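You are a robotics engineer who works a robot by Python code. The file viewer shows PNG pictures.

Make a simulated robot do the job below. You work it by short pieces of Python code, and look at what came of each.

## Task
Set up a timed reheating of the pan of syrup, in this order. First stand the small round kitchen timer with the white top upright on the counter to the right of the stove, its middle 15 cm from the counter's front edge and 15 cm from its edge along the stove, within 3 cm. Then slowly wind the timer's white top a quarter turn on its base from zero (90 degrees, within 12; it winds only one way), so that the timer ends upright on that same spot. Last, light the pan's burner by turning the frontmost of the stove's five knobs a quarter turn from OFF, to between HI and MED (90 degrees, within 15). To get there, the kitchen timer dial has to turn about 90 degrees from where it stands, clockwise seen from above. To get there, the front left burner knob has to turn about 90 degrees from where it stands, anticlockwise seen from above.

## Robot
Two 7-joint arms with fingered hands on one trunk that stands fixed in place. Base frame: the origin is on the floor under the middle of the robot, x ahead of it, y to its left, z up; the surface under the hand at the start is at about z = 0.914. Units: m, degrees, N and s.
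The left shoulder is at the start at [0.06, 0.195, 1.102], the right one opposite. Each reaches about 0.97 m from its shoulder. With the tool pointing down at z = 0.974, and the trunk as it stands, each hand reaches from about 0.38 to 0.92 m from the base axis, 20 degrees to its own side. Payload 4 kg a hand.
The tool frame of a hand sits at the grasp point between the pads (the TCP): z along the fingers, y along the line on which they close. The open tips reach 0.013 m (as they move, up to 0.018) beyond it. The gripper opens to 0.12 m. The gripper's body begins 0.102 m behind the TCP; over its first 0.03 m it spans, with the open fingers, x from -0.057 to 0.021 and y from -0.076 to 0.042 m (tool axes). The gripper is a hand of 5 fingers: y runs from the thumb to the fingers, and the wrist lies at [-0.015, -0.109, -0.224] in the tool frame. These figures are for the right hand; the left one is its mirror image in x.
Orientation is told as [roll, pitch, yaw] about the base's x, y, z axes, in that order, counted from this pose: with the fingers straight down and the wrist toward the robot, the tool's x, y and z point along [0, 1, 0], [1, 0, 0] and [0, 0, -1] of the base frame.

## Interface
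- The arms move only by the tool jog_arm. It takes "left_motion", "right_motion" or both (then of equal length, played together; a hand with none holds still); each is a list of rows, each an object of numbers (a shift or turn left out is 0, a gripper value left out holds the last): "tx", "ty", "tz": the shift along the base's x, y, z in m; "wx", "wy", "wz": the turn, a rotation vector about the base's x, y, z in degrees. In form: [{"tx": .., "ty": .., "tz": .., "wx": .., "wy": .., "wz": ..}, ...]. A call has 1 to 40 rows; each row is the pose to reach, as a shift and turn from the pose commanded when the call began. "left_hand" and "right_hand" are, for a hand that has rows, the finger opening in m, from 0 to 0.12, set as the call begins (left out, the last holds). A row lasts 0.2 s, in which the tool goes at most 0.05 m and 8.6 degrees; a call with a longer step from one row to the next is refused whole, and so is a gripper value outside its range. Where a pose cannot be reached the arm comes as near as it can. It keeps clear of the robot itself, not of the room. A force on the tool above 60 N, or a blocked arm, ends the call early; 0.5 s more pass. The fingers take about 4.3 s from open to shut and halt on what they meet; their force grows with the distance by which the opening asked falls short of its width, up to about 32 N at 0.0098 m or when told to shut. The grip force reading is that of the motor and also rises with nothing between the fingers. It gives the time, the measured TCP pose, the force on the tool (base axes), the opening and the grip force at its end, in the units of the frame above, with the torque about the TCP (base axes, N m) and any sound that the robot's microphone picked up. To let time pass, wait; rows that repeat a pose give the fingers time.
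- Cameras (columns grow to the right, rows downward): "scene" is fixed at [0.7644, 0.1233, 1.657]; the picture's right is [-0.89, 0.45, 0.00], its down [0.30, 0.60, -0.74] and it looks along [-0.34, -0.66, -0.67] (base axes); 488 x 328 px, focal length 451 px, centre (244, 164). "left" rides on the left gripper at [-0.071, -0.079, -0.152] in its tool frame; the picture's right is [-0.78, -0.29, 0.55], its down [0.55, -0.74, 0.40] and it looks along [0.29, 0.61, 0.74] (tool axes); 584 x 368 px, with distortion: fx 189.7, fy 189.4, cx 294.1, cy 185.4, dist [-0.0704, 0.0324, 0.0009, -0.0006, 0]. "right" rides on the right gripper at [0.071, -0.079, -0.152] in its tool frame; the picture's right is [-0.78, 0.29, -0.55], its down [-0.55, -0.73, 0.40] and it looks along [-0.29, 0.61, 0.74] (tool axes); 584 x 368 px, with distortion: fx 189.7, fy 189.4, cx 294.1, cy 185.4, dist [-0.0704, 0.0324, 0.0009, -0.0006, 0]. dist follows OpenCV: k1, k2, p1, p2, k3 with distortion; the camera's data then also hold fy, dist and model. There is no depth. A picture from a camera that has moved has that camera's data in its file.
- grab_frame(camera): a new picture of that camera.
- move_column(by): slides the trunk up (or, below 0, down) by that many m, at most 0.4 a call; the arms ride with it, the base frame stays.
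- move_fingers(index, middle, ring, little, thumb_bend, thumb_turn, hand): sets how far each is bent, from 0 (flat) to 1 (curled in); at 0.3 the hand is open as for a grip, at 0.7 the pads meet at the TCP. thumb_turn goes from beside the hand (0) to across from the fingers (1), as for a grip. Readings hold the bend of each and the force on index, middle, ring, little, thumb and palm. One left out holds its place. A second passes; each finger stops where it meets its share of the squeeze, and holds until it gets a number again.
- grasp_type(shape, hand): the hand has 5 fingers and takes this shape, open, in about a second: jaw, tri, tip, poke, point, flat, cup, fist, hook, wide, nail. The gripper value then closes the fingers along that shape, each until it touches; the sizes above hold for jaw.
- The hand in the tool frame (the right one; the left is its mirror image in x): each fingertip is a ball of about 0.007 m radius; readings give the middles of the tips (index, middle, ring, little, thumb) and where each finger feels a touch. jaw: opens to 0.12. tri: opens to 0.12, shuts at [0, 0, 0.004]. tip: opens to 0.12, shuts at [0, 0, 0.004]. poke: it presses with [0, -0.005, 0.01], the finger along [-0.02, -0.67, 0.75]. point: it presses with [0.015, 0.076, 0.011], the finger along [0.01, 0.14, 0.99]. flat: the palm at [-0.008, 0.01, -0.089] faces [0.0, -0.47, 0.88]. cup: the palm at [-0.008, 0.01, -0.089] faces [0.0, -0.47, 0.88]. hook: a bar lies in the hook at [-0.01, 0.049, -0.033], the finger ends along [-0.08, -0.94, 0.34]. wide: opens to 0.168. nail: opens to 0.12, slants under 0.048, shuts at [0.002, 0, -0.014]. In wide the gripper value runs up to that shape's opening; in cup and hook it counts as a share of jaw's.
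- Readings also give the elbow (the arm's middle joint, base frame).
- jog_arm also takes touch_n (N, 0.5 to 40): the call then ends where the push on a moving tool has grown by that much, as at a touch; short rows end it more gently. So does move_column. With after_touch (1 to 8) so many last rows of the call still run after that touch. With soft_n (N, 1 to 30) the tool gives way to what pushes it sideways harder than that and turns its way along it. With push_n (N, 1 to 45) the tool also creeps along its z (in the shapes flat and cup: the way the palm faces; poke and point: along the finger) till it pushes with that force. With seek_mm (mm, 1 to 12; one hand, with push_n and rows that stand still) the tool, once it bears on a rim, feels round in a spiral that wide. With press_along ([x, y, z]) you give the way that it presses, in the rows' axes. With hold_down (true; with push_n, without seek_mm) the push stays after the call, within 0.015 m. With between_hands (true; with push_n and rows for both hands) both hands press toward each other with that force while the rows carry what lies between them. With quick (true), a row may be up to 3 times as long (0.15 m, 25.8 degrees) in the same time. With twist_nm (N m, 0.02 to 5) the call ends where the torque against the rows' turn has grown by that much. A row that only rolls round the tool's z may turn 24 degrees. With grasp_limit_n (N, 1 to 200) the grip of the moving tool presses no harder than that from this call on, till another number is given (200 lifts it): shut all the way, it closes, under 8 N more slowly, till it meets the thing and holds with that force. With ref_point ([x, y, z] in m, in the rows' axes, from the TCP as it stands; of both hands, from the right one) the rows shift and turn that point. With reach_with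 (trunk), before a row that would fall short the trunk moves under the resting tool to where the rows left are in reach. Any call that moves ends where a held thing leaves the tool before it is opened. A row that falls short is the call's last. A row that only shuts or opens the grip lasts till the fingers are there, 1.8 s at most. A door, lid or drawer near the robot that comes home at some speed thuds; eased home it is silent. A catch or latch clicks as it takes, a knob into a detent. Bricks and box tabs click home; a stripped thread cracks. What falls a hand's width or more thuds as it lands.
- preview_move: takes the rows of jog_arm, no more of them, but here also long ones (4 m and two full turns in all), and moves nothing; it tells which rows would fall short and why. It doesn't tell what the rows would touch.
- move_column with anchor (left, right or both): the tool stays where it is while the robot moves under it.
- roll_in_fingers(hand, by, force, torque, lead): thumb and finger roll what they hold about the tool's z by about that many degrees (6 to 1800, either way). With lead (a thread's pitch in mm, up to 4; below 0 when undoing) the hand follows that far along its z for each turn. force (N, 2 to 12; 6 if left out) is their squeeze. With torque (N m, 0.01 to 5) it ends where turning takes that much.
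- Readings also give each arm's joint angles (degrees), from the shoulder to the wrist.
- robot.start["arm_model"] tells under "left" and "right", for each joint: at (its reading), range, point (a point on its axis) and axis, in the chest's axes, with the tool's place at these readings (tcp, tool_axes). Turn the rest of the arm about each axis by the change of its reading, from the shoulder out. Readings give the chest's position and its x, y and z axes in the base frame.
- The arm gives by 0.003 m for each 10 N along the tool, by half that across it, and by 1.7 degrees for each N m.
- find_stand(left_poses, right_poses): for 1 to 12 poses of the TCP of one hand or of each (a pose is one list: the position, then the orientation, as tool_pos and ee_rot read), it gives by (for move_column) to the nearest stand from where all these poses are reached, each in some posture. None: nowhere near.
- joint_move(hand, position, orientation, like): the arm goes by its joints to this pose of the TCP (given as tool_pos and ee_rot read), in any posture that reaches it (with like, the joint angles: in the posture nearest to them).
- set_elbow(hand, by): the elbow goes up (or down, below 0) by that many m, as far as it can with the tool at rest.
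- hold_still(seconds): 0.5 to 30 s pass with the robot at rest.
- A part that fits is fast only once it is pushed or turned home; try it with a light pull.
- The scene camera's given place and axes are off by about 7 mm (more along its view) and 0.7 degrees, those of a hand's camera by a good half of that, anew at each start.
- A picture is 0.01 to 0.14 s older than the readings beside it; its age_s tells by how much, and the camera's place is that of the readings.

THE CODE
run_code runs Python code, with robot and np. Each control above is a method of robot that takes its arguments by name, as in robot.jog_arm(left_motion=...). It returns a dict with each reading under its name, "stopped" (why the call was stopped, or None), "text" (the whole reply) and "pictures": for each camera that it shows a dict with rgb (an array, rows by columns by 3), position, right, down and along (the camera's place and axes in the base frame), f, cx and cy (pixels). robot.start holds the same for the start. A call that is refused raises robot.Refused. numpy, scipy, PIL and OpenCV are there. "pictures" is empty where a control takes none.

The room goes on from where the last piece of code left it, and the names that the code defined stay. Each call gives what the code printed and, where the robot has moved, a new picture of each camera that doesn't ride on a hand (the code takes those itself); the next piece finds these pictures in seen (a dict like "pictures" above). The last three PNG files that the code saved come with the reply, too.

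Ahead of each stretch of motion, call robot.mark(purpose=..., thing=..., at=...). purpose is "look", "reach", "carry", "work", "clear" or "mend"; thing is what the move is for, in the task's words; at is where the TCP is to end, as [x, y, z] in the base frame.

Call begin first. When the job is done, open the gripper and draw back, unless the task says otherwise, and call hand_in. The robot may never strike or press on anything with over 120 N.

Request:
begin()

```text
The code runs in /workdir/runs/start0.
time_s: 0.0
left_tool_pos: [0.4832, -0.0687, 1.1776]
left_ee_rot: [0.0, 0.1, -0.2]
left_ft_force: [0.7, 0.0, 0.8]
left_torque: [0.0, 0.01, 0.01]
left_grip_width: 0.1198
left_finger_force: 0.1
left_shape: jaw
left_bend: [0.3, 0.3, 0.3, 0.3, 0.3, 0.97]
left_finger forces: [0.0, 0.0, 0.0, 0.1, 0.0, 0.1]
left_fingertips: [[-0.0056, 0.0672, 0.0049], [0.0111, 0.0668, 0.0049], [0.0271, 0.0678, -0.0004], [0.0428, 0.0695, -0.0174], [-0.0007, -0.0669, 0.0019]]
left_joint angles: [-15.7, 18.5, 32.2, 94.2, 125.1, -65.2, -119.2]
left_elbow: [0.1901, 0.252, 1.4259]
right_tool_pos: [0.3279, -0.4718, 1.2301]
right_ee_rot: [0.1, 0.0, -0.2]
right_ft_force: [0.4, -1.2, 0.6]
right_torque: [0.02, 0.04, -0.03]
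right_grip_width: 0.1197
right_finger_force: 0.1
right_shape: jaw
right_bend: [0.3, 0.3, 0.3, 0.3, 0.3, 0.97]
right_finger forces: [0.1, 0.1, 0.0, 0.0, 0.1, 0.0]
right_fingertips: [[0.0058, 0.0669, 0.0055], [-0.0109, 0.0671, 0.0055], [-0.0278, 0.0687, -0.0004], [-0.0427, 0.069, -0.0183], [0.0, -0.0671, 0.002]]
right_joint angles: [22.5, -28.2, -2.5, 107.3, -0.9, 59.4, -31.7]
right_elbow: [-0.0626, -0.2609, 1.4271]
trunk travel left (down, up): [-0.524, 0.066]
chest position: [0.0023, -0.0002, 1.1008]
chest axes: [[1.0, 0.0002, -0.0007], [-0.0002, 1.0, 0.0009], [0.0007, -0.0009, 1.0]]
at 0 s; pictures: scene
```

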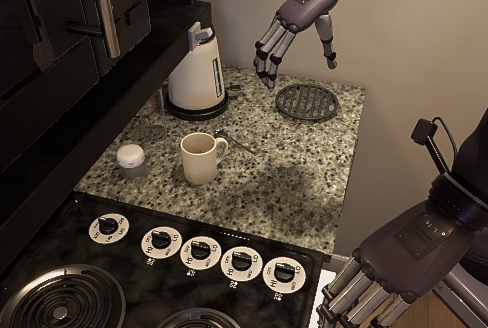

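```python
from PIL import Image
import cv2, json
print(robot.start.keys())
print(json.dumps(robot.start['arm_model'],default=str)[:3000])
P={}
for c in ['scene','left','right']:
    r=robot.grab_frame(camera=c)
    p=r['pictures'][c]; P[c]=p
    print(c,{k:v for k,v in p.items() if k!='rgb'})
    im=Image.fromarray(p['rgb']); s=3 if c=='scene' else 2
    im.resize((im.width*s,im.height*s),Image.LANCZOS).save(c+'0.png')
```

```text
dict_keys(['stopped', 'text', 'time_s', 'left_tool_pos', 'left_ee_rot', 'left_ft_force', 'left_torque', 'left_grip_width', 'left_finger_force', 'left_shape', 'left_bend', 'left_finger forces', 'left_fingertips', 'left_joint angles', 'left_elbow', 'right_tool_pos', 'right_ee_rot', 'right_ft_force', 'right_torque', 'right_grip_width', 'right_finger_force', 'right_shape', 'right_bend', 'right_finger forces', 'right_fingertips', 'right_joint angles', 'right_elbow', 'trunk travel left (down, up)', 'chest position', 'chest axes', 'pictures', 'arm_model'])
{"left": {"at": [-15.71, 18.49, 32.2, 94.16, 125.14, -65.22, -119.16], "range": [[-129.0, 129.0], [-84.0, 118.0], [-147.0, 147.0], [2.0, 147.0], [-164.0, 164.0], [-115.0, 115.0], [-172.0, 172.0]], "point": [[0.0593, 0.1385, -0.1559], [0.0592, 0.1956, 0.0002], [0.0914, 0.2215, 0.0974], [0.1902, 0.2527, 0.3244], [0.2717, 0.1699, 0.3513], [0.3719, -0.0526, 0.3011], [0.414, -0.0527, 0.2452]], "axis": [[-0.0007, 0.3437, 0.9391], [0.271, 0.904, -0.3307], [-0.3046, -0.2453, -0.9204], [0.7159, 0.5783, -0.3911], [-0.6045, 0.7938, 0.0673], [-0.6978, -0.4868, -0.5256], [-0.6024, 0.0017, 0.7982]], "slides": [false, false, false, false, false, false, false], "tcp": [0.4806, -0.068, 0.0775], "tool_axes": [[0.0014, 1.0, -0.001], [1.0, -0.0014, 0.0007], [0.0007, -0.001, -1.0]]}, "right": {"at": [22.54, -28.16, -2.49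, 107.31, -0.85, 59.42, -31.73], "range": [[-129.0, 129.0], [-84.0, 118.0], [-147.0, 147.0], [2.0, 147.0], [-164.0, 164.0], [-115.0, 115.0], [-172.0, 172.0]], "point": [[0.0593, -0.1368, -0.1557], [0.0592, -0.1937, 0.0005], [0.013, -0.2076, 0.0946], [-0.0646, -0.2595, 0.3259], [0.0294, -0.3214, 0.3654], [0.2162, -0.4857, 0.3534], [0.2584, -0.4858, 0.2976]], "axis": [[0.0007, 0.3421, -0.9397], [0.3831, 0.8679, 0.3162], [-0.4366, -0.1316, 0.89], [0.4182, 0.8462, 0.3302], [0.8904, -0.4538, 0.0354], [0.4208, 0.8503, 0.3161], [0.6025, -0.0014, -0.7982]], "slides": [false, false, false, false, false, false, false], "tcp": [0.325, -0.471, 0.1298], "tool_axes": [[0.0013, 1.0, -0.0008], [1.0, -0.0013, 0.0008], [0.0008, -0.0008, -1.0]]}}
scene {'position': array([0.7644, 0.1233, 1.657 ]), 'right': array([-0.8909,  0.4542,  0.    ]), 'down': array([ 0.3034,  0.5951, -0.7441]), 'along': array([-0.338, -0.663, -0.668]), 'f': 450.6, 'cx': 244.0, 'cy': 164.0, 'age_s': 0.053}
left {'position': array([ 0.4041, -0.14  ,  1.3298]), 'right': array([-0.2921, -0.7848, -0.5466]), 'down': array([-0.7351,  0.5498, -0.3965]), 'along': array([ 0.6118,  0.286 , -0.7376]), 'f': 189.7, 'cx': 294.1, 'cy': 185.4, 'fy': 189.4, 'dist': array([-0.0704,  0.0324,  0.0009, -0.0006,  0.    ]), 'model': 'radial', 'age_s': 0.025}
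right {'position': array([ 0.2477, -0.4012,  1.382 ]), 'right': array([ 0.2905, -0.7863,  0.5452]), 'down': array([-0.7371, -0.5473, -0.3965]), 'along': array([ 0.6101, -0.2867, -0.7386]), 'f': 189.7, 'cx': 294.1, 'cy': 185.4, 'fy': 189.4, 'dist': array([-0.0704,  0.0324,  0.0009, -0.0006,  0.    ]), 'model': 'radial', 'age_s': 0.029}
at 0 s; pictures: scene0.png, left0.png, right0.png
```

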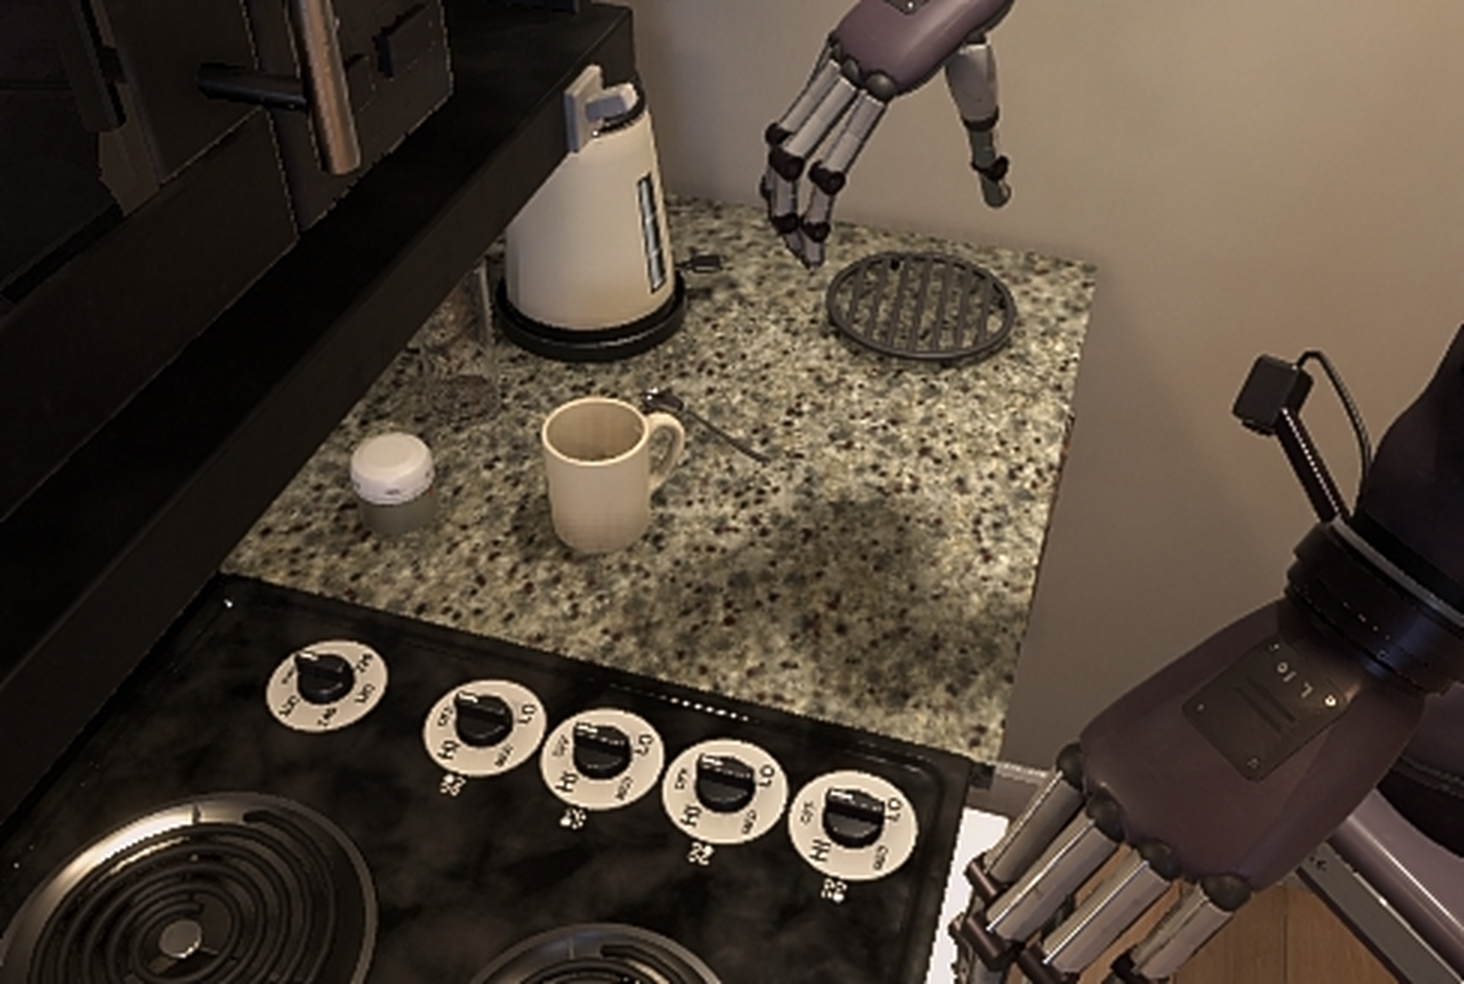

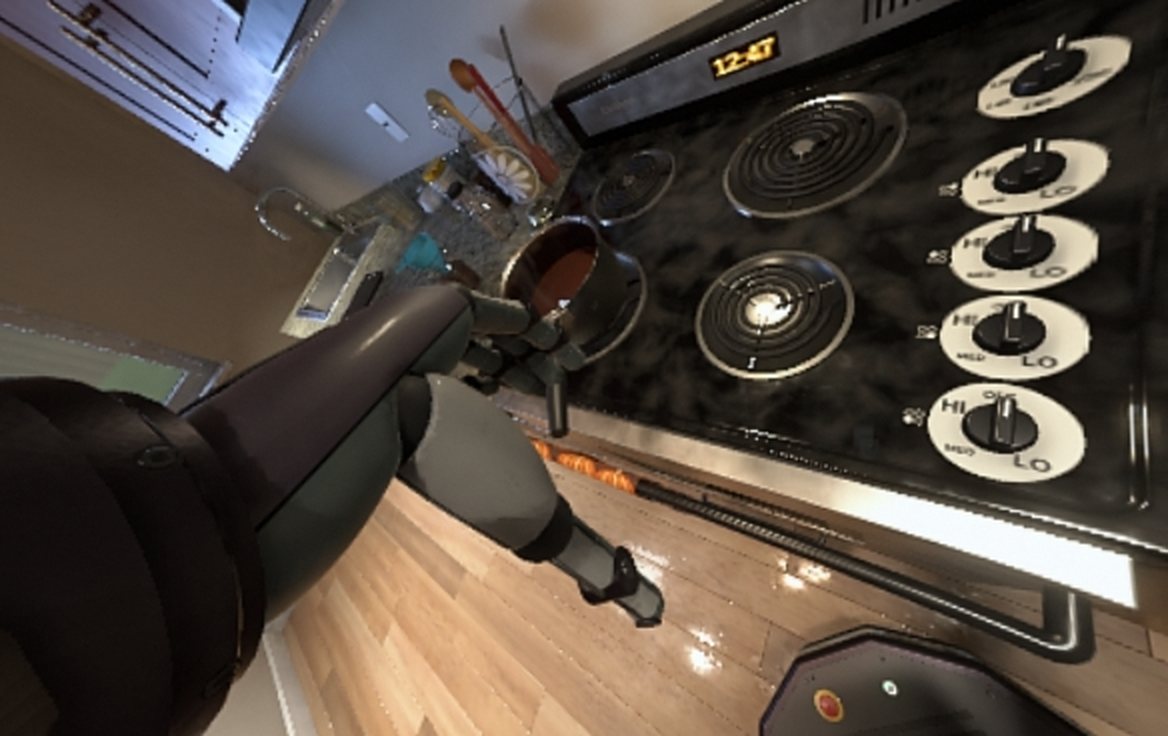

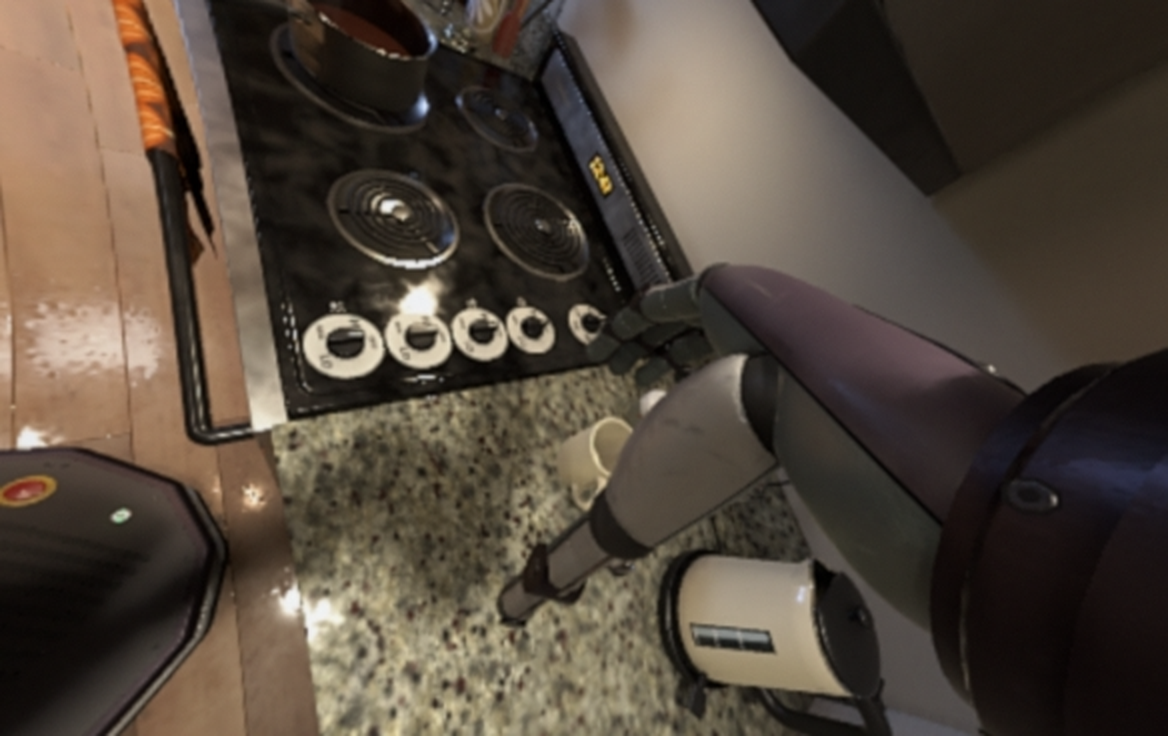

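```python
from PIL import ImageDraw
from scipy.spatial.transform import Rotation as Rot
np.set_printoptions(precision=4,suppress=True,linewidth=160)
def ray(p,u,v):
    if 'dist' in p:
        K=np.array([[p['f'],0,p['cx']],[0,p['fy'],p['cy']],[0,0,1]])
        x,y=cv2.undistortPointsIter(np.array([[[u,v]]],float),K,np.array(p['dist']),None,None,(3,100,1e-9))[0,0]
    else:
        x=(u-p['cx'])/p['f'];y=(v-p['cy'])/p['f']
    d=x*p['right']+y*p['down']+p['along']
    return np.array(p['position']),d/np.linalg.norm(d)
def onz(p,u,v,z=0.914):
    o,d=ray(p,u,v); return o+d*(z-o[2])/d[2]
def proj(p,X):
    X=np.atleast_2d(X)-p['position']
    c=np.stack([X@p['right'],X@p['down'],X@p['along']],1)
    x=c[:,0]/c[:,2];y=c[:,1]/c[:,2]
    if 'dist' in p:
        k1,k2,p1,p2,k3=p['dist'];r2=x*x+y*y;g=1+k1*r2+k2*r2*r2
        x,y=x*g+2*p1*x*y+p2*(r2+2*x*x),y*g+p1*(r2+2*y*y)+2*p2*x*y
    return np.stack([p['f']*x+p['cx'],p.get('fy',p['f'])*y+p['cy']],1)
def tri(obs):
    A=np.zeros((3,3));b=np.zeros(3);R=[]
    for p,u,v in obs:
        o,d=ray(p,u,v);M=np.eye(3)-np.outer(d,d);A+=M;b+=M@o;R.append((o,M))
    X=np.linalg.solve(A,b)
    return X,[round(float(np.linalg.norm(M@(X-o))),4) for o,M in R]
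def crop(p,box,s,name,pts=None,gain=1.0,step=10,gamma=1.0):
    x0,y0,x1,y1=box
    a=np.clip(255*(p['rgb'].astype(float)/255*gain)**gamma,0,255).astype(np.uint8)
    im=Image.fromarray(a).crop(box).resize(((x1-x0)*s,(y1-y0)*s),Image.BICUBIC)
    d=ImageDraw.Draw(im)
    for u in range((x0//step+1)*step,x1,step):
        X=(u-x0+.5)*s;d.line([X,0,X,6],fill='yellow');d.text((X-8,7),str(u),fill='yellow')
    for v in range((y0//step+1)*step,y1,step):
        Y=(v-y0+.5)*s;d.line([0,Y,6,Y],fill='yellow');d.text((8,Y-5),str(v),fill='yellow')
    if pts is not None:
        for u,v in proj(p,pts):
            X=(u-x0+.5)*s;Y=(v-y0+.5)*s;d.ellipse([X-1.5,Y-1.5,X+1.5,Y+1.5],fill='red')
    im.save(name)
def avg(c,n=6):
    ps=[robot.grab_frame(camera=c)['pictures'][c] for i in range(n)]
    p=dict(ps[-1]);p['rgb']=np.mean([q['rgb'] for q in ps],0).round().astype(np.uint8);return p
S0=avg('scene');L0=avg('left');R0=avg('right')
for nm,u,v in [('corner',1000,762),('stove edge',225,572),('front far',1097,264),('timer base',398,510),('mug',600,520),('glass',465,400),('kettle',590,315),('trivet',920,308),('spoon end',768,460)]:
    print(nm,onz(S0,u/3-.5,v/3-.5))
for nm,u,v in [('corner',272,428),('stove edge',600,366),('front',318,730)]:
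    print(nm,onz(R0,u/2-.5,v/2-.5))
for s,l,r in [((853,825),(1007,432),(343,346)),((725,791),(1015,337),(418,341)),((602,759),(1024,252),(480,333)),((485,728),(1035,176),(530,330))]:
    print(tri([(S0,s[0]/3-.5,s[1]/3-.5),(L0,l[0]/2-.5,l[1]/2-.5),(R0,r[0]/2-.5,r[1]/2-.5)]))
print(tri([(S0,1000/3-.5,762/3-.5),(R0,272/2-.5,428/2-.5)]))
crop(S0,(100,110,240,200),9,'a.png')
crop(S0,(240,220,360,310),9,'b.png')
crop(R0,(110,130,350,280),5,'c.png')
```

```text
corner [ 0.3515 -0.2913  0.914 ]
stove edge [ 0.7798 -0.7117  0.914 ]
front far [-0.0985 -0.7572  0.914 ]
timer base [ 0.6402 -0.72    0.914 ]
mug [ 0.4987 -0.6345  0.914 ]
glass [ 0.545 -0.834  0.914]
kettle [ 0.3947 -0.9067  0.914 ]
trivet [ 0.1046 -0.7721  0.914 ]
spoon end [ 0.3432 -0.6387  0.914 ]
corner [ 0.3384 -0.2872  0.914 ]
stove edge [ 0.6587 -0.5975  0.914 ]
front [ 0.1491 -0.475   0.914 ]
(array([ 0.4556, -0.2893,  0.9134]), [0.0104, 0.0064, 0.0085])
(array([ 0.5172, -0.3512,  0.91  ]), [0.0104, 0.0065, 0.009])
(array([ 0.5804, -0.4113,  0.9119]), [0.0101, 0.0086, 0.0088])
(array([ 0.6421, -0.4734,  0.9095]), [0.0101, 0.009, 0.0098])
(array([ 0.3439, -0.2901,  0.9087]), [0.0062, 0.0062])
at 0 s; pictures: a.png, b.png, c.png
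```

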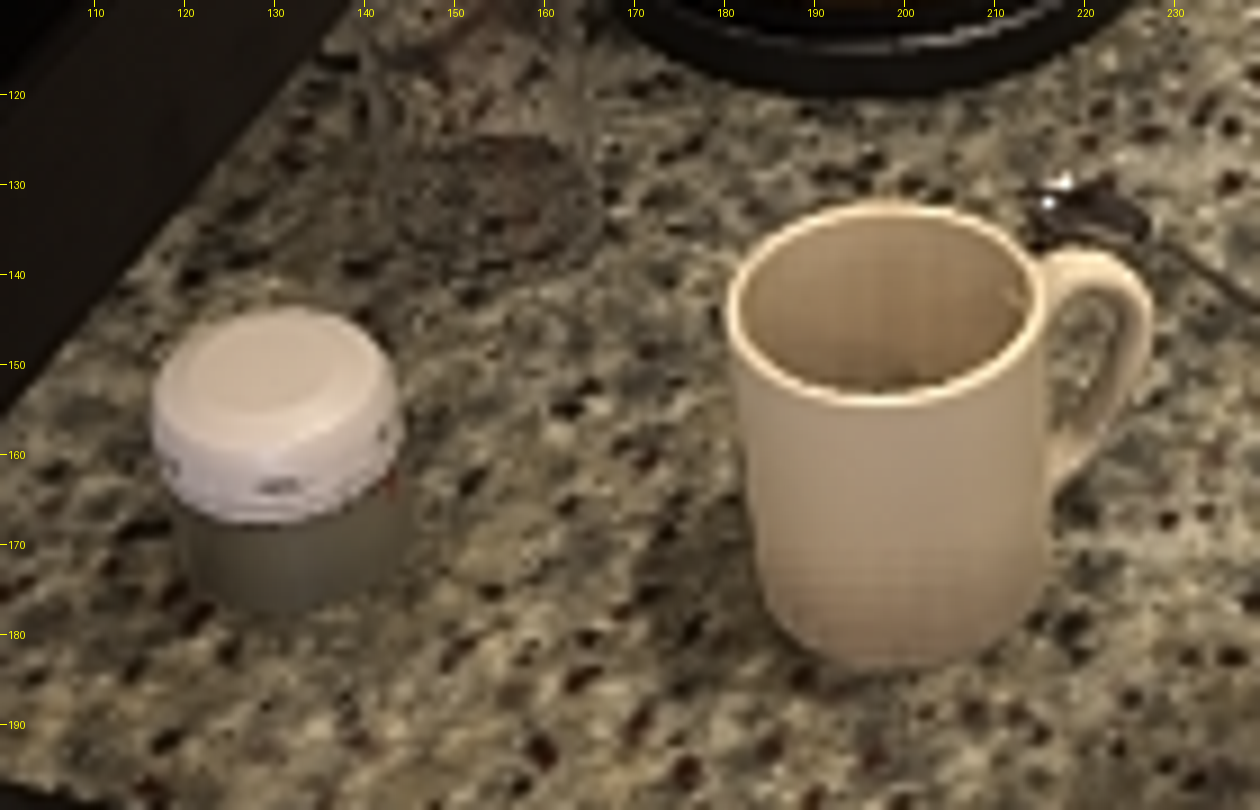

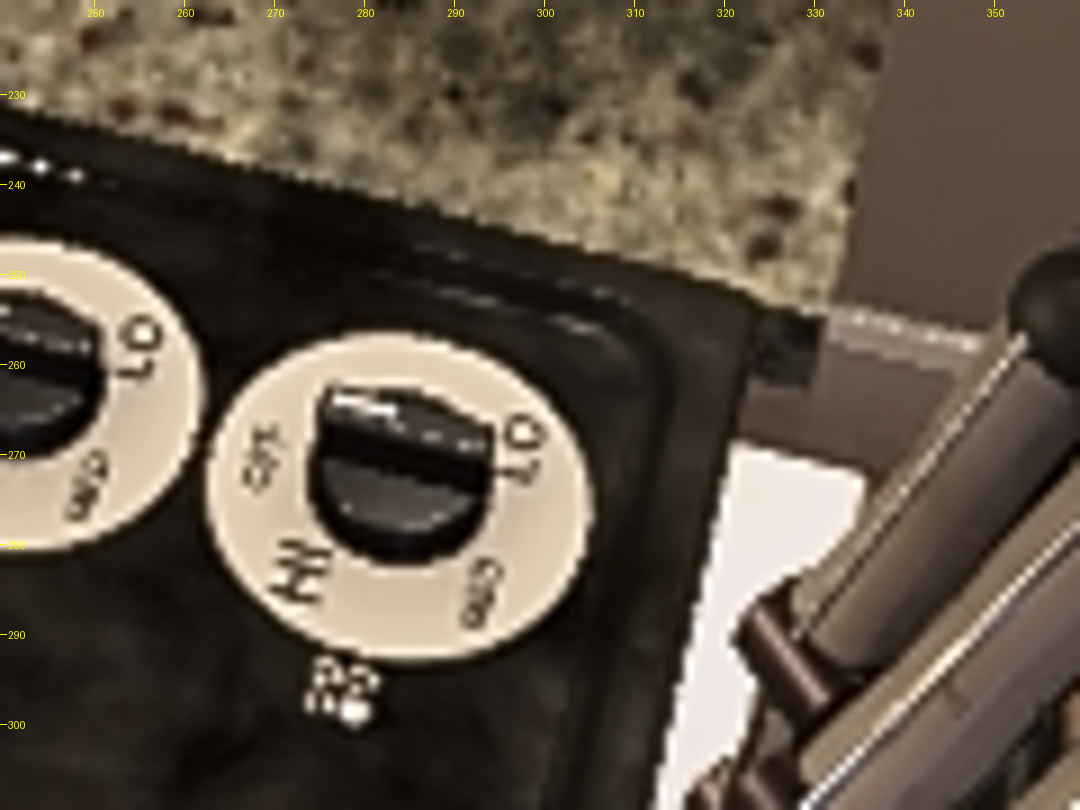

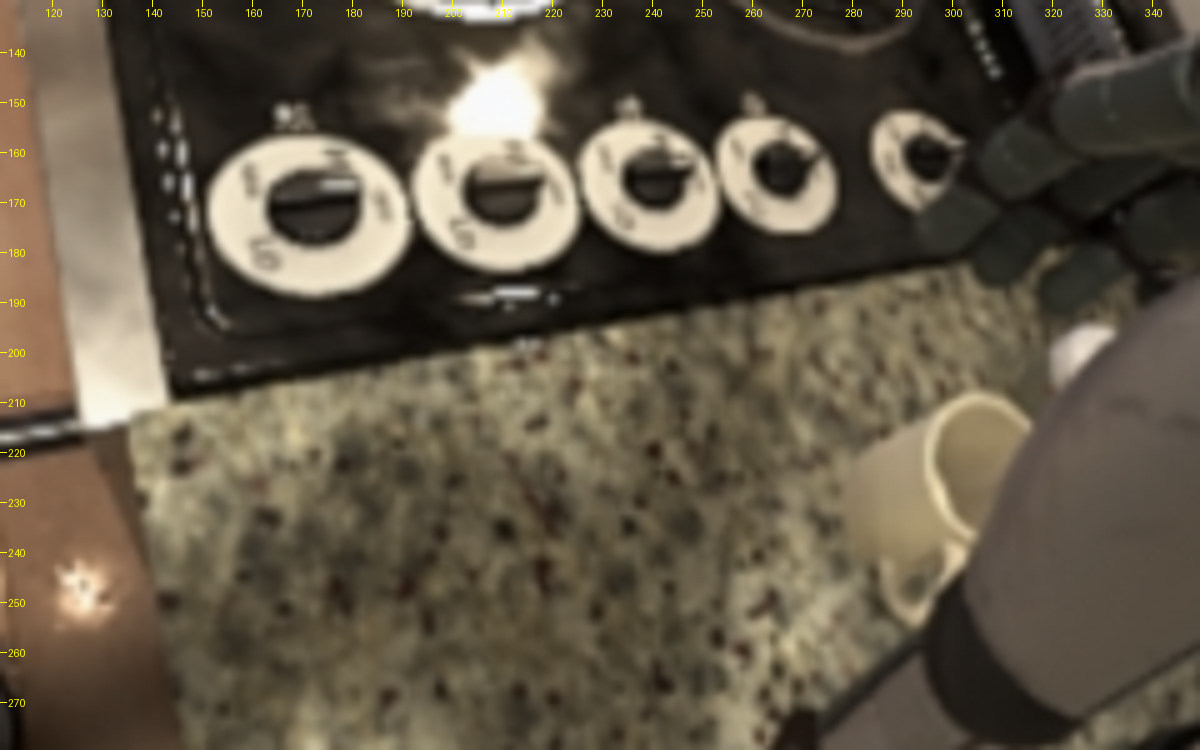

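```python
D=np.array([1,-1,0])/2**.5; Rr=np.array([-1,-1,0])/2**.5; C0=np.array([0.342,-0.288,0.914])
def ortho(p,z=0.914,r=(-0.3,0.7),d=(-0.1,0.7),res=0.001):
    rr,dd=np.meshgrid(np.arange(r[0],r[1]-1e-9,res),np.arange(d[1],d[0]+1e-9,-res))
    X=C0+rr[...,None]*Rr+dd[...,None]*D; X[...,2]=z
    uv=proj(p,X.reshape(-1,3)).reshape(rr.shape+(2,)).astype(np.float32)
    return cv2.remap(p['rgb'],uv[...,0],uv[...,1],cv2.INTER_CUBIC)
for p,n in [(S0,'a'),(R0,'b'),(L0,'c')]:
    o=ortho(p).copy()
    for k in range(0,1000,100): cv2.line(o,(k,0),(k,800),(0,255,255),1)
    for k in range(0,800,100): cv2.line(o,(0,k),(1000,k),(0,255,255),1)
    cv2.circle(o,(450,550),30,(255,0,0),1)
    Image.fromarray(o).save(n+'.png')
```

```text
at 0 s; pictures: a.png, b.png, c.png
```

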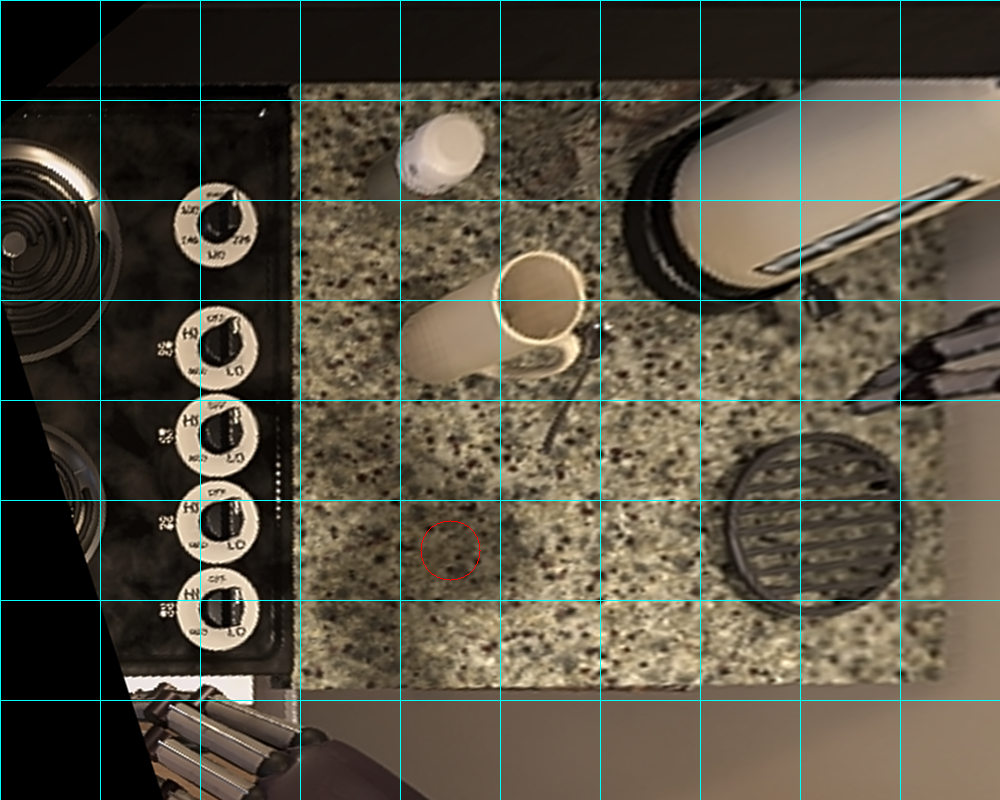

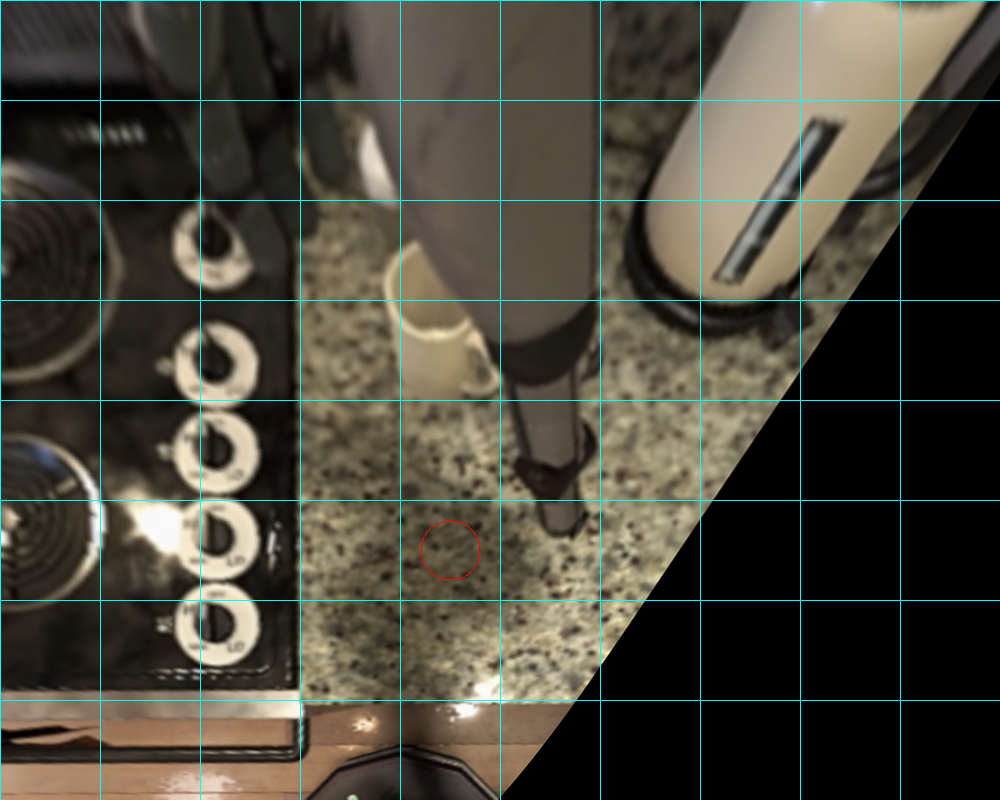

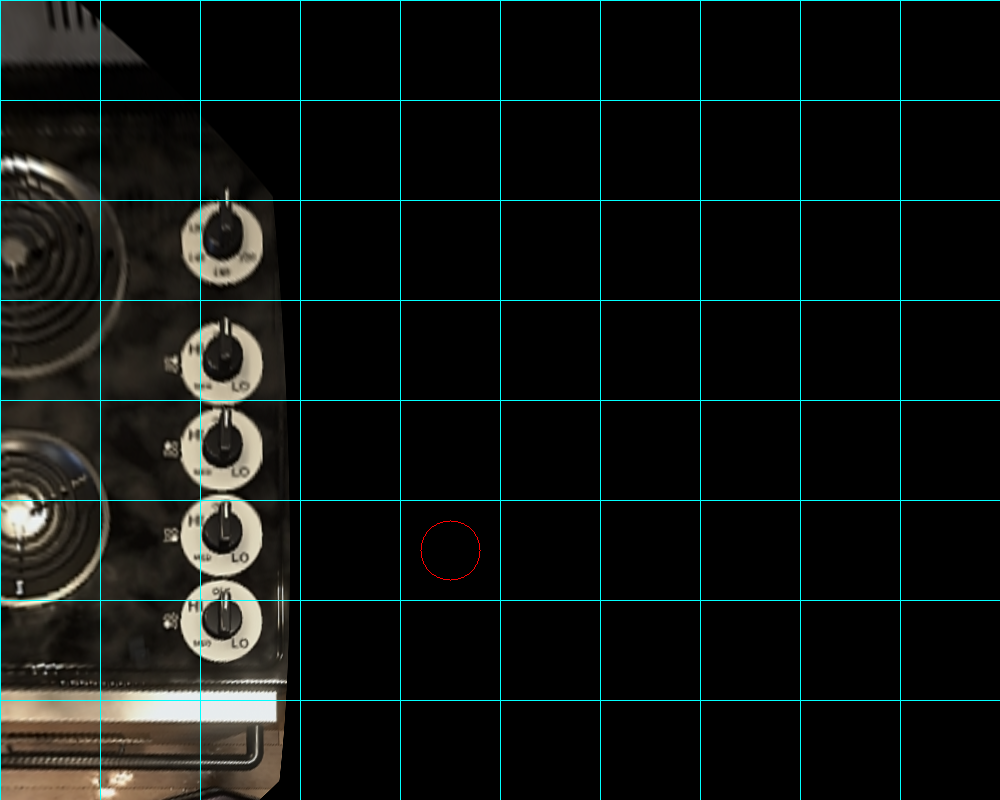

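```python
from scipy.optimize import least_squares
def W(r,d,z): 
    X=C0+r*Rr+d*D; X=X.copy(); X[2]=z; return X
def rd(X): return np.array([(X-C0)@Rr,(X-C0)@D,X[2]])
def onr(p,u,v,r=0):
    o,d=ray(p,u,v); t=(r-(o-C0)@Rr)/(d@Rr); return o+t*d
print('hood',rd(onr(S0,635/3,8/3)),rd(onr(S0,637/3,78/3)))
for u,v in [(930,195),(962,175),(880,0),(1168,55),(795,65)]: print('R',rd(onr(R0,u/2,v/2)))
def gray(o):
    g=cv2.cvtColor(o,cv2.COLOR_RGB2GRAY).astype(np.float32); g=np.log(g+10)
    return cv2.GaussianBlur(g,(0,0),2)-cv2.GaussianBlur(g,(0,0),10)
def match(pa,pb,cells,h=25,sr=28,thr=0.6):
    A=gray(ortho(pa));B=gray(ortho(pb));out={}
    for (r,d) in cells:
        u=int(round((r+.3)*1000));v=int(round((.7-d)*1000))
        T=A[v-h:v+h+1,u-h:u+h+1];I=B[v-h-sr:v+h+sr+1,u-h-sr:u+h+sr+1]
        m=cv2.matchTemplate(I,T,cv2.TM_CCOEFF_NORMED);j,i=np.unravel_index(m.argmax(),m.shape)
        if m.max()>thr and 0<i<2*sr and 0<j<2*sr:
            fi=i+.5*(m[j,i-1]-m[j,i+1])/(m[j,i-1]-2*m[j,i]+m[j,i+1]);fj=j+.5*(m[j-1,i]-m[j+1,i])/(m[j-1,i]-2*m[j,i]+m[j+1,i])
            out[(r,d)]=((fi-sr)/1000,-(fj-sr)/1000,m.max())
    return out
cells=[(round(r,3),round(d,3)) for r in np.arange(0.03,0.45,0.05) for d in np.arange(0.045,0.6,0.05)]
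M=match(S0,R0,cells)
for k,v in M.items(): print(k,np.array(v))
```

```text
hood [0.     0.248  1.3977] [0.     0.2487 1.3624]
R [-0.      0.6247  1.3672]
R [0.     0.622  1.3959]
R [-0.      0.2456  1.3981]
R [-0.      0.6289  1.5058]
R [-0.      0.2314  1.3645]
(np.float64(0.03), np.float64(0.045)) [ 0.0068 -0.0158  0.9808]
(np.float64(0.03), np.float64(0.095)) [ 0.0067 -0.0164  0.9705]
(np.float64(0.03), np.float64(0.145)) [ 0.0066 -0.0171  0.9666]
(np.float64(0.03), np.float64(0.195)) [ 0.0065 -0.0179  0.9584]
(np.float64(0.03), np.float64(0.245)) [ 0.0066 -0.0188  0.9377]
(np.float64(0.03), np.float64(0.295)) [ 0.0068 -0.0198  0.9222]
(np.float64(0.03), np.float64(0.345)) [ 0.0064 -0.0207  0.9006]
(np.float64(0.03), np.float64(0.395)) [ 0.0065 -0.0221  0.8917]
(np.float64(0.03), np.float64(0.445)) [ 0.0065 -0.0231  0.8081]
(np.float64(0.08), np.float64(0.045)) [ 0.0065 -0.0161  0.9771]
(np.float64(0.08), np.float64(0.095)) [ 0.0064 -0.0168  0.9808]
(np.float64(0.08), np.float64(0.145)) [ 0.0064 -0.0177  0.9783]
(np.float64(0.08), np.float64(0.195)) [ 0.0062 -0.0183  0.9554]
(np.float64(0.08), np.float64(0.245)) [ 0.0063 -0.0192  0.9534]
(np.float64(0.08), np.float64(0.295)) [ 0.006  -0.0201  0.893 ]
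(np.float64(0.08), np.float64(0.345)) [ 0.0044 -0.0216  0.7566]
(np.float64(0.13), np.float64(0.045)) [ 0.0066 -0.0165  0.9155]
(np.float64(0.13), np.float64(0.095)) [ 0.0062 -0.0172  0.9768]
(np.float64(0.13), np.float64(0.145)) [ 0.0061 -0.0178  0.9782]
(np.float64(0.13), np.float64(0.195)) [ 0.006  -0.0186  0.9596]
(np.float64(0.13), np.float64(0.245)) [ 0.0057 -0.0198  0.9531]
(np.float64(0.13), np.float64(0.295)) [ 0.0057 -0.0207  0.9311]
(np.float64(0.18), np.float64(0.045)) [ 0.0061 -0.017   0.8481]
(np.float64(0.18), np.float64(0.095)) [ 0.006  -0.0178  0.9707]
(np.float64(0.18), np.float64(0.145)) [ 0.0059 -0.0182  0.9687]
(np.float64(0.18), np.float64(0.195)) [ 0.0055 -0.0191  0.9546]
(np.float64(0.18), np.float64(0.245)) [ 0.0054 -0.0198  0.9296]
(np.float64(0.18), np.float64(0.295)) [ 0.006  -0.0207  0.6813]
(np.float64(0.23), np.float64(0.045)) [ 0.006  -0.0174  0.9479]
(np.float64(0.23), np.float64(0.095)) [ 0.0057 -0.018   0.9618]
(np.float64(0.23), np.float64(0.145)) [ 0.0054 -0.0186  0.9574]
(np.float64(0.23), np.float64(0.195)) [ 0.0048 -0.0213  0.6435]
(np.float64(0.23), np.float64(0.395)) [-0.0218 -0.0227  0.6824]
(np.float64(0.28), np.float64(0.095)) [ 0.0051 -0.018   0.7627]
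(np.float64(0.28), np.float64(0.145)) [ 0.0052 -0.019   0.9813]
(np.float64(0.33), np.float64(0.195)) [ 0.0048 -0.0201  0.9495]
(np.float64(0.33), np.float64(0.245)) [ 0.0047 -0.0209  0.9407]
(np.float64(0.33), np.float64(0.295)) [ 0.0041 -0.0221  0.9009]
(np.float64(0.33), np.float64(0.345)) [ 0.0043 -0.0231  0.8609]
(np.float64(0.33), np.float64(0.395)) [ 0.0028 -0.0242  0.8468]
(np.float64(0.33), np.float64(0.495)) [0.0112 0.0046 0.6401]
(np.float64(0.33), np.float64(0.595)) [ 0.0026 -0.0269  0.7636]
(np.float64(0.38), np.float64(0.045)) [ 0.0169 -0.0191  0.6315]
(np.float64(0.38), np.float64(0.245)) [ 0.0032 -0.0207  0.681 ]
(np.float64(0.38), np.float64(0.295)) [ 0.0038 -0.0223  0.9229]
(np.float64(0.38), np.float64(0.345)) [ 0.0037 -0.0231  0.8799]
(np.float64(0.38), np.float64(0.395)) [ 0.0006 -0.0251  0.7856]
(np.float64(0.38), np.float64(0.445)) [-0.0217 -0.0167  0.6474]
(np.float64(0.38), np.float64(0.495)) [-0.0254 -0.0184  0.868 ]
(np.float64(0.38), np.float64(0.545)) [-0.0181  0.0052  0.7085]
(np.float64(0.43), np.float64(0.345)) [ 0.003  -0.0239  0.902 ]
(np.float64(0.43), np.float64(0.545)) [-0.0222  0.0172  0.7453]
at 0 s; pictures: none, as the robot has not moved
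```

```python
S0['cam']='scene';L0['cam']='left';R0['cam']='right'
def corr(p,x):
    A=np.stack([p['right'],p['down'],p['along']],1)
    B=A@Rot.from_rotvec(x[3:6]).as_matrix()
    q=dict(p);q['position']=p['position']+A@x[:3];q['right'],q['down'],q['along']=B.T
    return q
def plates(p,z=0.914):
    o=ortho(p,z,r=(-0.15,0.0),d=(0,0.55),res=0.0005)
    g=cv2.cvtColor(o,cv2.COLOR_RGB2GRAY).astype(np.float32);out={}
    off=0.016 if p['cam']=='scene' else 0
    for k,d0 in enumerate([0.076,0.163,0.249,0.336,0.457]):
        c=np.array([(0.15-0.081)/.0005,(0.55-d0-off)/.0005])
        for it in range(3):
            pts=[]
            for a in np.radians(np.arange(0,360,4)):
                if abs(np.sin(a))>0.93: continue
                t=np.arange(68,100,.5) if it==0 else np.arange(76,92,.5)
                xs=(c[0]+t*np.cos(a)).astype(np.float32);ys=(c[1]+t*np.sin(a)).astype(np.float32)
                v=cv2.remap(g,xs[None],ys[None],cv2.INTER_LINEAR)[0];dv=np.clip(-np.gradient(v),0,None)**2
                if dv.sum()<1: continue
                tt=(t*dv).sum()/dv.sum();pts.append(c+tt*np.array([np.cos(a),np.sin(a)]))
            pts=np.array(pts)
            if len(pts)<10: break
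            f=least_squares(lambda x:np.linalg.norm(pts-x[:2],axis=1)-x[2],[*c,83],loss='cauchy',f_scale=1);c=f.x[:2]
        else:
            X=W(-0.15+c[0]*.0005,0.55-c[1]*.0005,z);out[k]=(proj(p,X)[0],rd(X),f.x[2]*.0005,np.median(abs(f.fun))*.0005)
    return out
PL={n:plates(p) for n,p in [('S',S0),('L',L0),('R',R0)]}
for n in PL:
    for k,v in PL[n].items(): print(n,k,v[1],round(v[2],4),round(v[3],5))
pairs=[] # pa,uva,pb,uvb,plane
for (r,d),v in M.items():
    if v[2]>0.9: pairs.append((S0,proj(S0,W(r,d,.914))[0],R0,proj(R0,W(r+v[0],d+v[1],.914))[0],0))
for k in range(5):
    pairs.append((S0,PL['S'][k][0],L0,PL['L'][k][0],1))
    if k<4 and k!=1: pairs.append((S0,PL['S'][k][0],R0,PL['R'][k][0],1))
IDX={'scene':0,'left':6,'right':12}
def cc(p,x=None):
    x=XB if x is None else x
    i=IDX[p['cam']];return corr(p,x[i:i+6])
sig=np.array([.004,.004,.007]+[np.radians(.45)]*3+([.0025,.0025,.003]+[np.radians(.27)]*3)*2+[.002,.01])
def res(x):
    o=[]
    for pa,a,pb,b,pl in pairs:
        X=onz(cc(pa,x),*a,0.914+x[18+pl]);o+=list((proj(cc(pb,x),X)[0]-b)/0.3)
    return np.r_[o,x/sig]
def bundle():
    global XB
    f=least_squares(res,np.zeros(20),x_scale=sig,loss='soft_l1',f_scale=3);XB=f.x
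    for c,i in IDX.items(): print(c,XB[i:i+3],np.degrees(XB[i+3:i+6]))
    print(XB[18:]+.914,'rms px',np.sqrt(np.mean(f.fun[:-20]**2))*.3)
bundle()
Sc=cc(S0)
print('knob',rd(onz(Sc,*PL['S'][0][0],.914+XB[19])))
def ring(c,rad,z,n=48):
    a=np.linspace(0,2*np.pi,n,endpoint=False);return np.stack([c[0]+rad*np.cos(a),c[1]+rad*np.sin(a),np.full(n,z)],1)
def ext(p,pts):
    uv=proj(p,pts);return uv[:,0].min(),uv[:,0].max(),uv[:,1].min(),uv[:,1].max()
def f(x):
    c=x[:2];R=x[2]
    a=ext(Sc,ring(c,R,.914,200));b=ext(Sc,ring(c,R,x[3],200));b2=ext(Sc,ring(c,R*.97,x[3]+.012,200));t=ext(Sc,ring(c,R*.8,x[4]-.001,200))
    return [a[3]-177.7,b[3]-167.4,b2[0]-116.5,b[1]-144.1,t[2]-143.6,a[1]-145.6]
ft=least_squares(f,[.62,-.7,.031,.945,.975]);print('timer',ft.x,ft.fun,rd(np.r_[ft.x[:2],0]))
def f(x):
    c=x[:2];R=x[2]
    a=ext(Sc,ring(c,R*.95,.916,200));b=ext(Sc,ring(c,R,x[3],200))
    return [a[3]-184,b[0]-180.3,b[1]-215.7,b[2]-131.8,b[3]-154.6]
fm=least_squares(f,[.49,-.62,.04,1.0]);print('mug',fm.x,fm.fun,rd(np.r_[fm.x[:2],0]))
T=ft.x;Mg=fm.x
pts=np.r_[ring(T,T[2],.914),ring(T,T[2],T[3]),ring(T,T[2]*.8,T[4]),ring(Mg,Mg[2],Mg[3]),ring(Mg,Mg[2],.914)]
crop(Sc,(100,70,240,200),7,'a.png',pts,gamma=.7);crop(cc(R0),(260,170,360,270),8,'b.png',pts)
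```

```text
S 0 [-0.0826  0.0914  0.914 ] 0.0413 0.00022
S 1 [-0.0831  0.1782  0.914 ] 0.0414 0.00017
S 2 [-0.0836  0.2651  0.914 ] 0.0415 0.00019
S 3 [-0.0841  0.3521  0.914 ] 0.0415 0.00023
S 4 [-0.0848  0.4752  0.914 ] 0.0416 0.00025
L 0 [-0.0791  0.0796  0.914 ] 0.0408 0.00011
L 1 [-0.0788  0.1653  0.914 ] 0.041 0.00012
L 2 [-0.0786  0.2508  0.914 ] 0.0411 0.00022
L 3 [-0.0785  0.3365  0.914 ] 0.0411 0.0002
L 4 [-0.0781  0.4575  0.914 ] 0.0411 0.00017
R 0 [-0.0832  0.0761  0.914 ] 0.0419 0.00018
R 1 [-0.084   0.1618  0.914 ] 0.0423 0.00026
R 2 [-0.0839  0.2479  0.914 ] 0.042 0.00028
R 3 [-0.0845  0.3337  0.914 ] 0.042 0.00027
R 4 [-0.0843  0.4558  0.914 ] 0.0424 0.00025
scene [0.0005 0.0026 0.0102] [ 0.1314  0.9334 -0.1108]
left [-0.0012 -0.0001 -0.0017] [-0.1175 -0.094  -0.2175]
right [ 0.0012 -0.0006 -0.0005] [-0.0908  0.1874  0.0141]
[0.913  0.9199] rms px 0.053779627496060425
knob [-0.0801  0.0779  0.9199]
timer [ 0.6192 -0.7115  0.0312  0.9466  0.9727] [-0.0297  0.0291 -0.0003 -0.1624  0.      0.166 ] [0.1035 0.4955 0.    ]
mug [ 0.4809 -0.6227  0.0399  1.008 ] [ 0.     -0.1174  0.118   0.1927 -0.1817] [0.1384 0.3349 0.    ]
at 0 s; pictures: a.png, b.png
```

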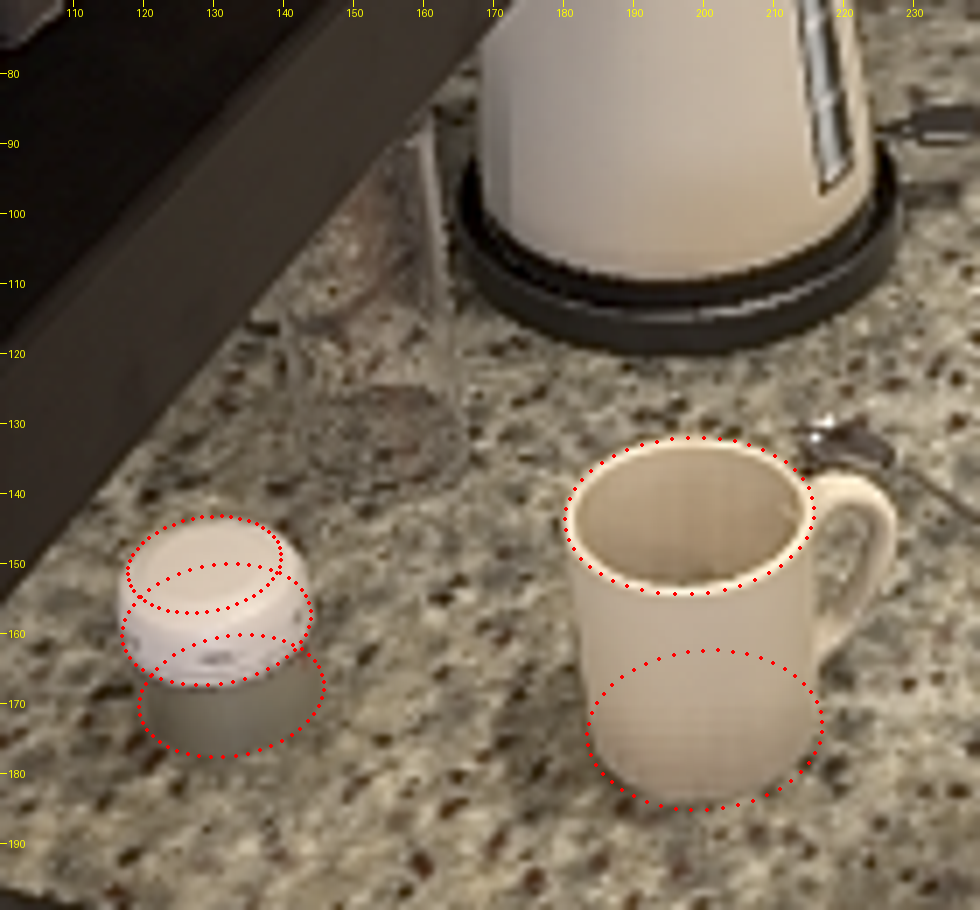

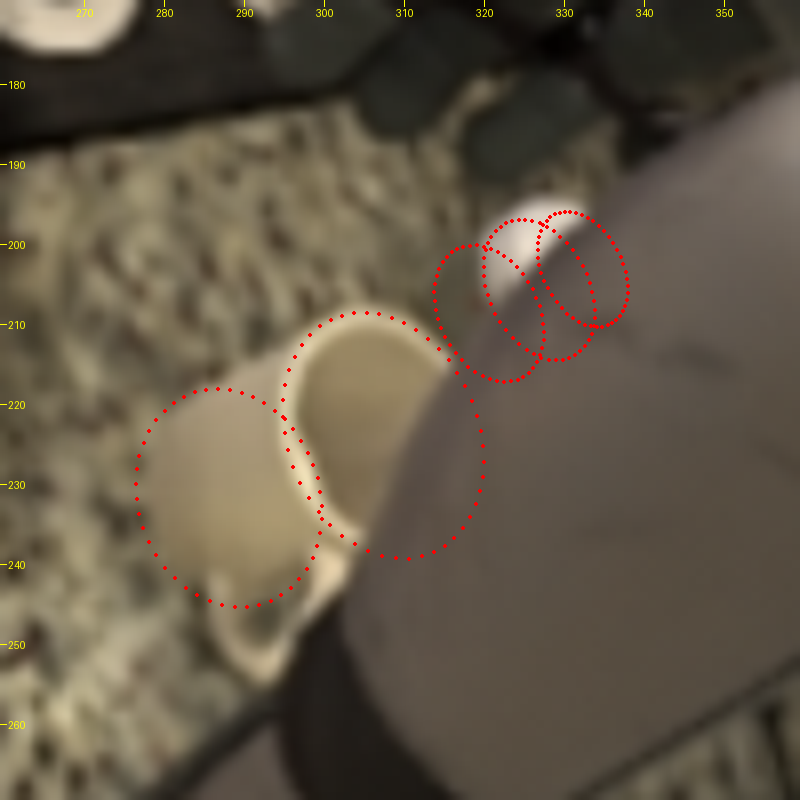

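```python
R00=np.array([[0,1,0],[1,0,0],[0,0,-1.]]).T
def E(rpy): return Rot.from_euler('xyz',rpy,degrees=True)
cmd={h:[np.array(robot.start[h+'_tool_pos']),E(robot.start[h+'_ee_rot'])] for h in ['left','right']}
def row(h,p,R):
    t=np.array(p)-cmd[h][0];w=(R*cmd[h][1].inv()).as_rotvec(degrees=True)
    return dict(zip(['tx','ty','tz','wx','wy','wz'],[float(round(a,5)) for a in [*t,*w]]))
def prev(h,poses):
    r=robot.preview_move(**{h+'_motion':[row(h,p,E(o)) for p,o in poses]});print(r['text']);return r
def show(r,h):
    print('t',r['time_s'],'stopped',r['stopped'])
    for k in ['tool_pos','ee_rot','ft_force','torque','grip_width','finger_force','finger forces','bend','fingertips','joint angles','elbow']: print(' ',k,r.get(h+'_'+k))
    for l in r['text'].split('\n'):
        if not l.startswith(('left_','right_','time_s','chest','trunk')) or 'touch' in l: print('  |',l)
# counter edges
Rc=cc(R0)
for p,pp in [(Sc,[(331.8,253.5),(338.3,221),(365.5,88),(322,252.5),(241,231.8),(75,190)]),(Rc,[(135.3,212),(145.5,277),(159,365),(143,209.8),(300,182.3)])]:
    print([rd(onz(p,u,v,.913)).round(4)[:2] for u,v in pp])
G=W(0.148,0.15,.914);K=W(-0.0801,0.0779,.92);print(G,K)
prev('right',[([.56,-.65,1.09],[0,0,-40]),([T[0],T[1],1.04],[0,0,-45]),([T[0],T[1],.95],[0,0,-45]),([T[0],T[1],1.09],[0,0,-45]),([G[0],G[1],1.09],[0,0,-45]),([G[0],G[1],.96],[0,0,-45]),([G[0],G[1],.96],[0,0,0]),([G[0],G[1],.96],[0,0,-50]),([G[0],G[1],.96],[0,0,-100])])
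prev('left',[([K[0],K[1],1.05],[0,0,-135]),([K[0],K[1],.95],[0,0,-135]),([K[0],K[1],.95],[0,0,-90]),([K[0],K[1],.95],[0,0,-35])])
crop(cc(L0),(450,140,560,250),9,'a.png',gamma=.6)
```

```text
[array([ 0.0018, -0.0021]), array([ 0.092 , -0.0017]), array([ 0.6503, -0.0012]), array([-0.0018,  0.0171]), array([-0.001 ,  0.1885]), array([-0.001 ,  0.5867])]
[array([-0.0012, -0.001 ]), array([ 0.1274, -0.0021]), array([ 0.271 , -0.0022]), array([-0.0031,  0.0118]), array([-0.0048,  0.4503])]
[ 0.3434 -0.4987  0.914 ] [ 0.4537 -0.2864  0.92  ]
every row is in reach
right fingertips at the last pose, as now bent (base frame): [[0.337, -0.565, 0.956], [0.32, -0.562, 0.956], [0.303, -0.561, 0.961], [0.288, -0.559, 0.979], [0.354, -0.432, 0.959]]
left hand would fall short: row 1, 2, 3, 4 (row 1: joint 7 at its end (1 is at the shoulder); short by 0.122 m and 65.0 degrees; another posture of the arm reaches the last pose; with reach_with the robot looks for a place from which the rows are in reach)
left fingertips at the last pose, as now bent (base frame): [[0.504, -0.329, 0.946], [0.514, -0.315, 0.946], [0.524, -0.302, 0.951], [0.534, -0.29, 0.969], [0.398, -0.248, 0.949]]
at 0 s; pictures: scene, a.png
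```

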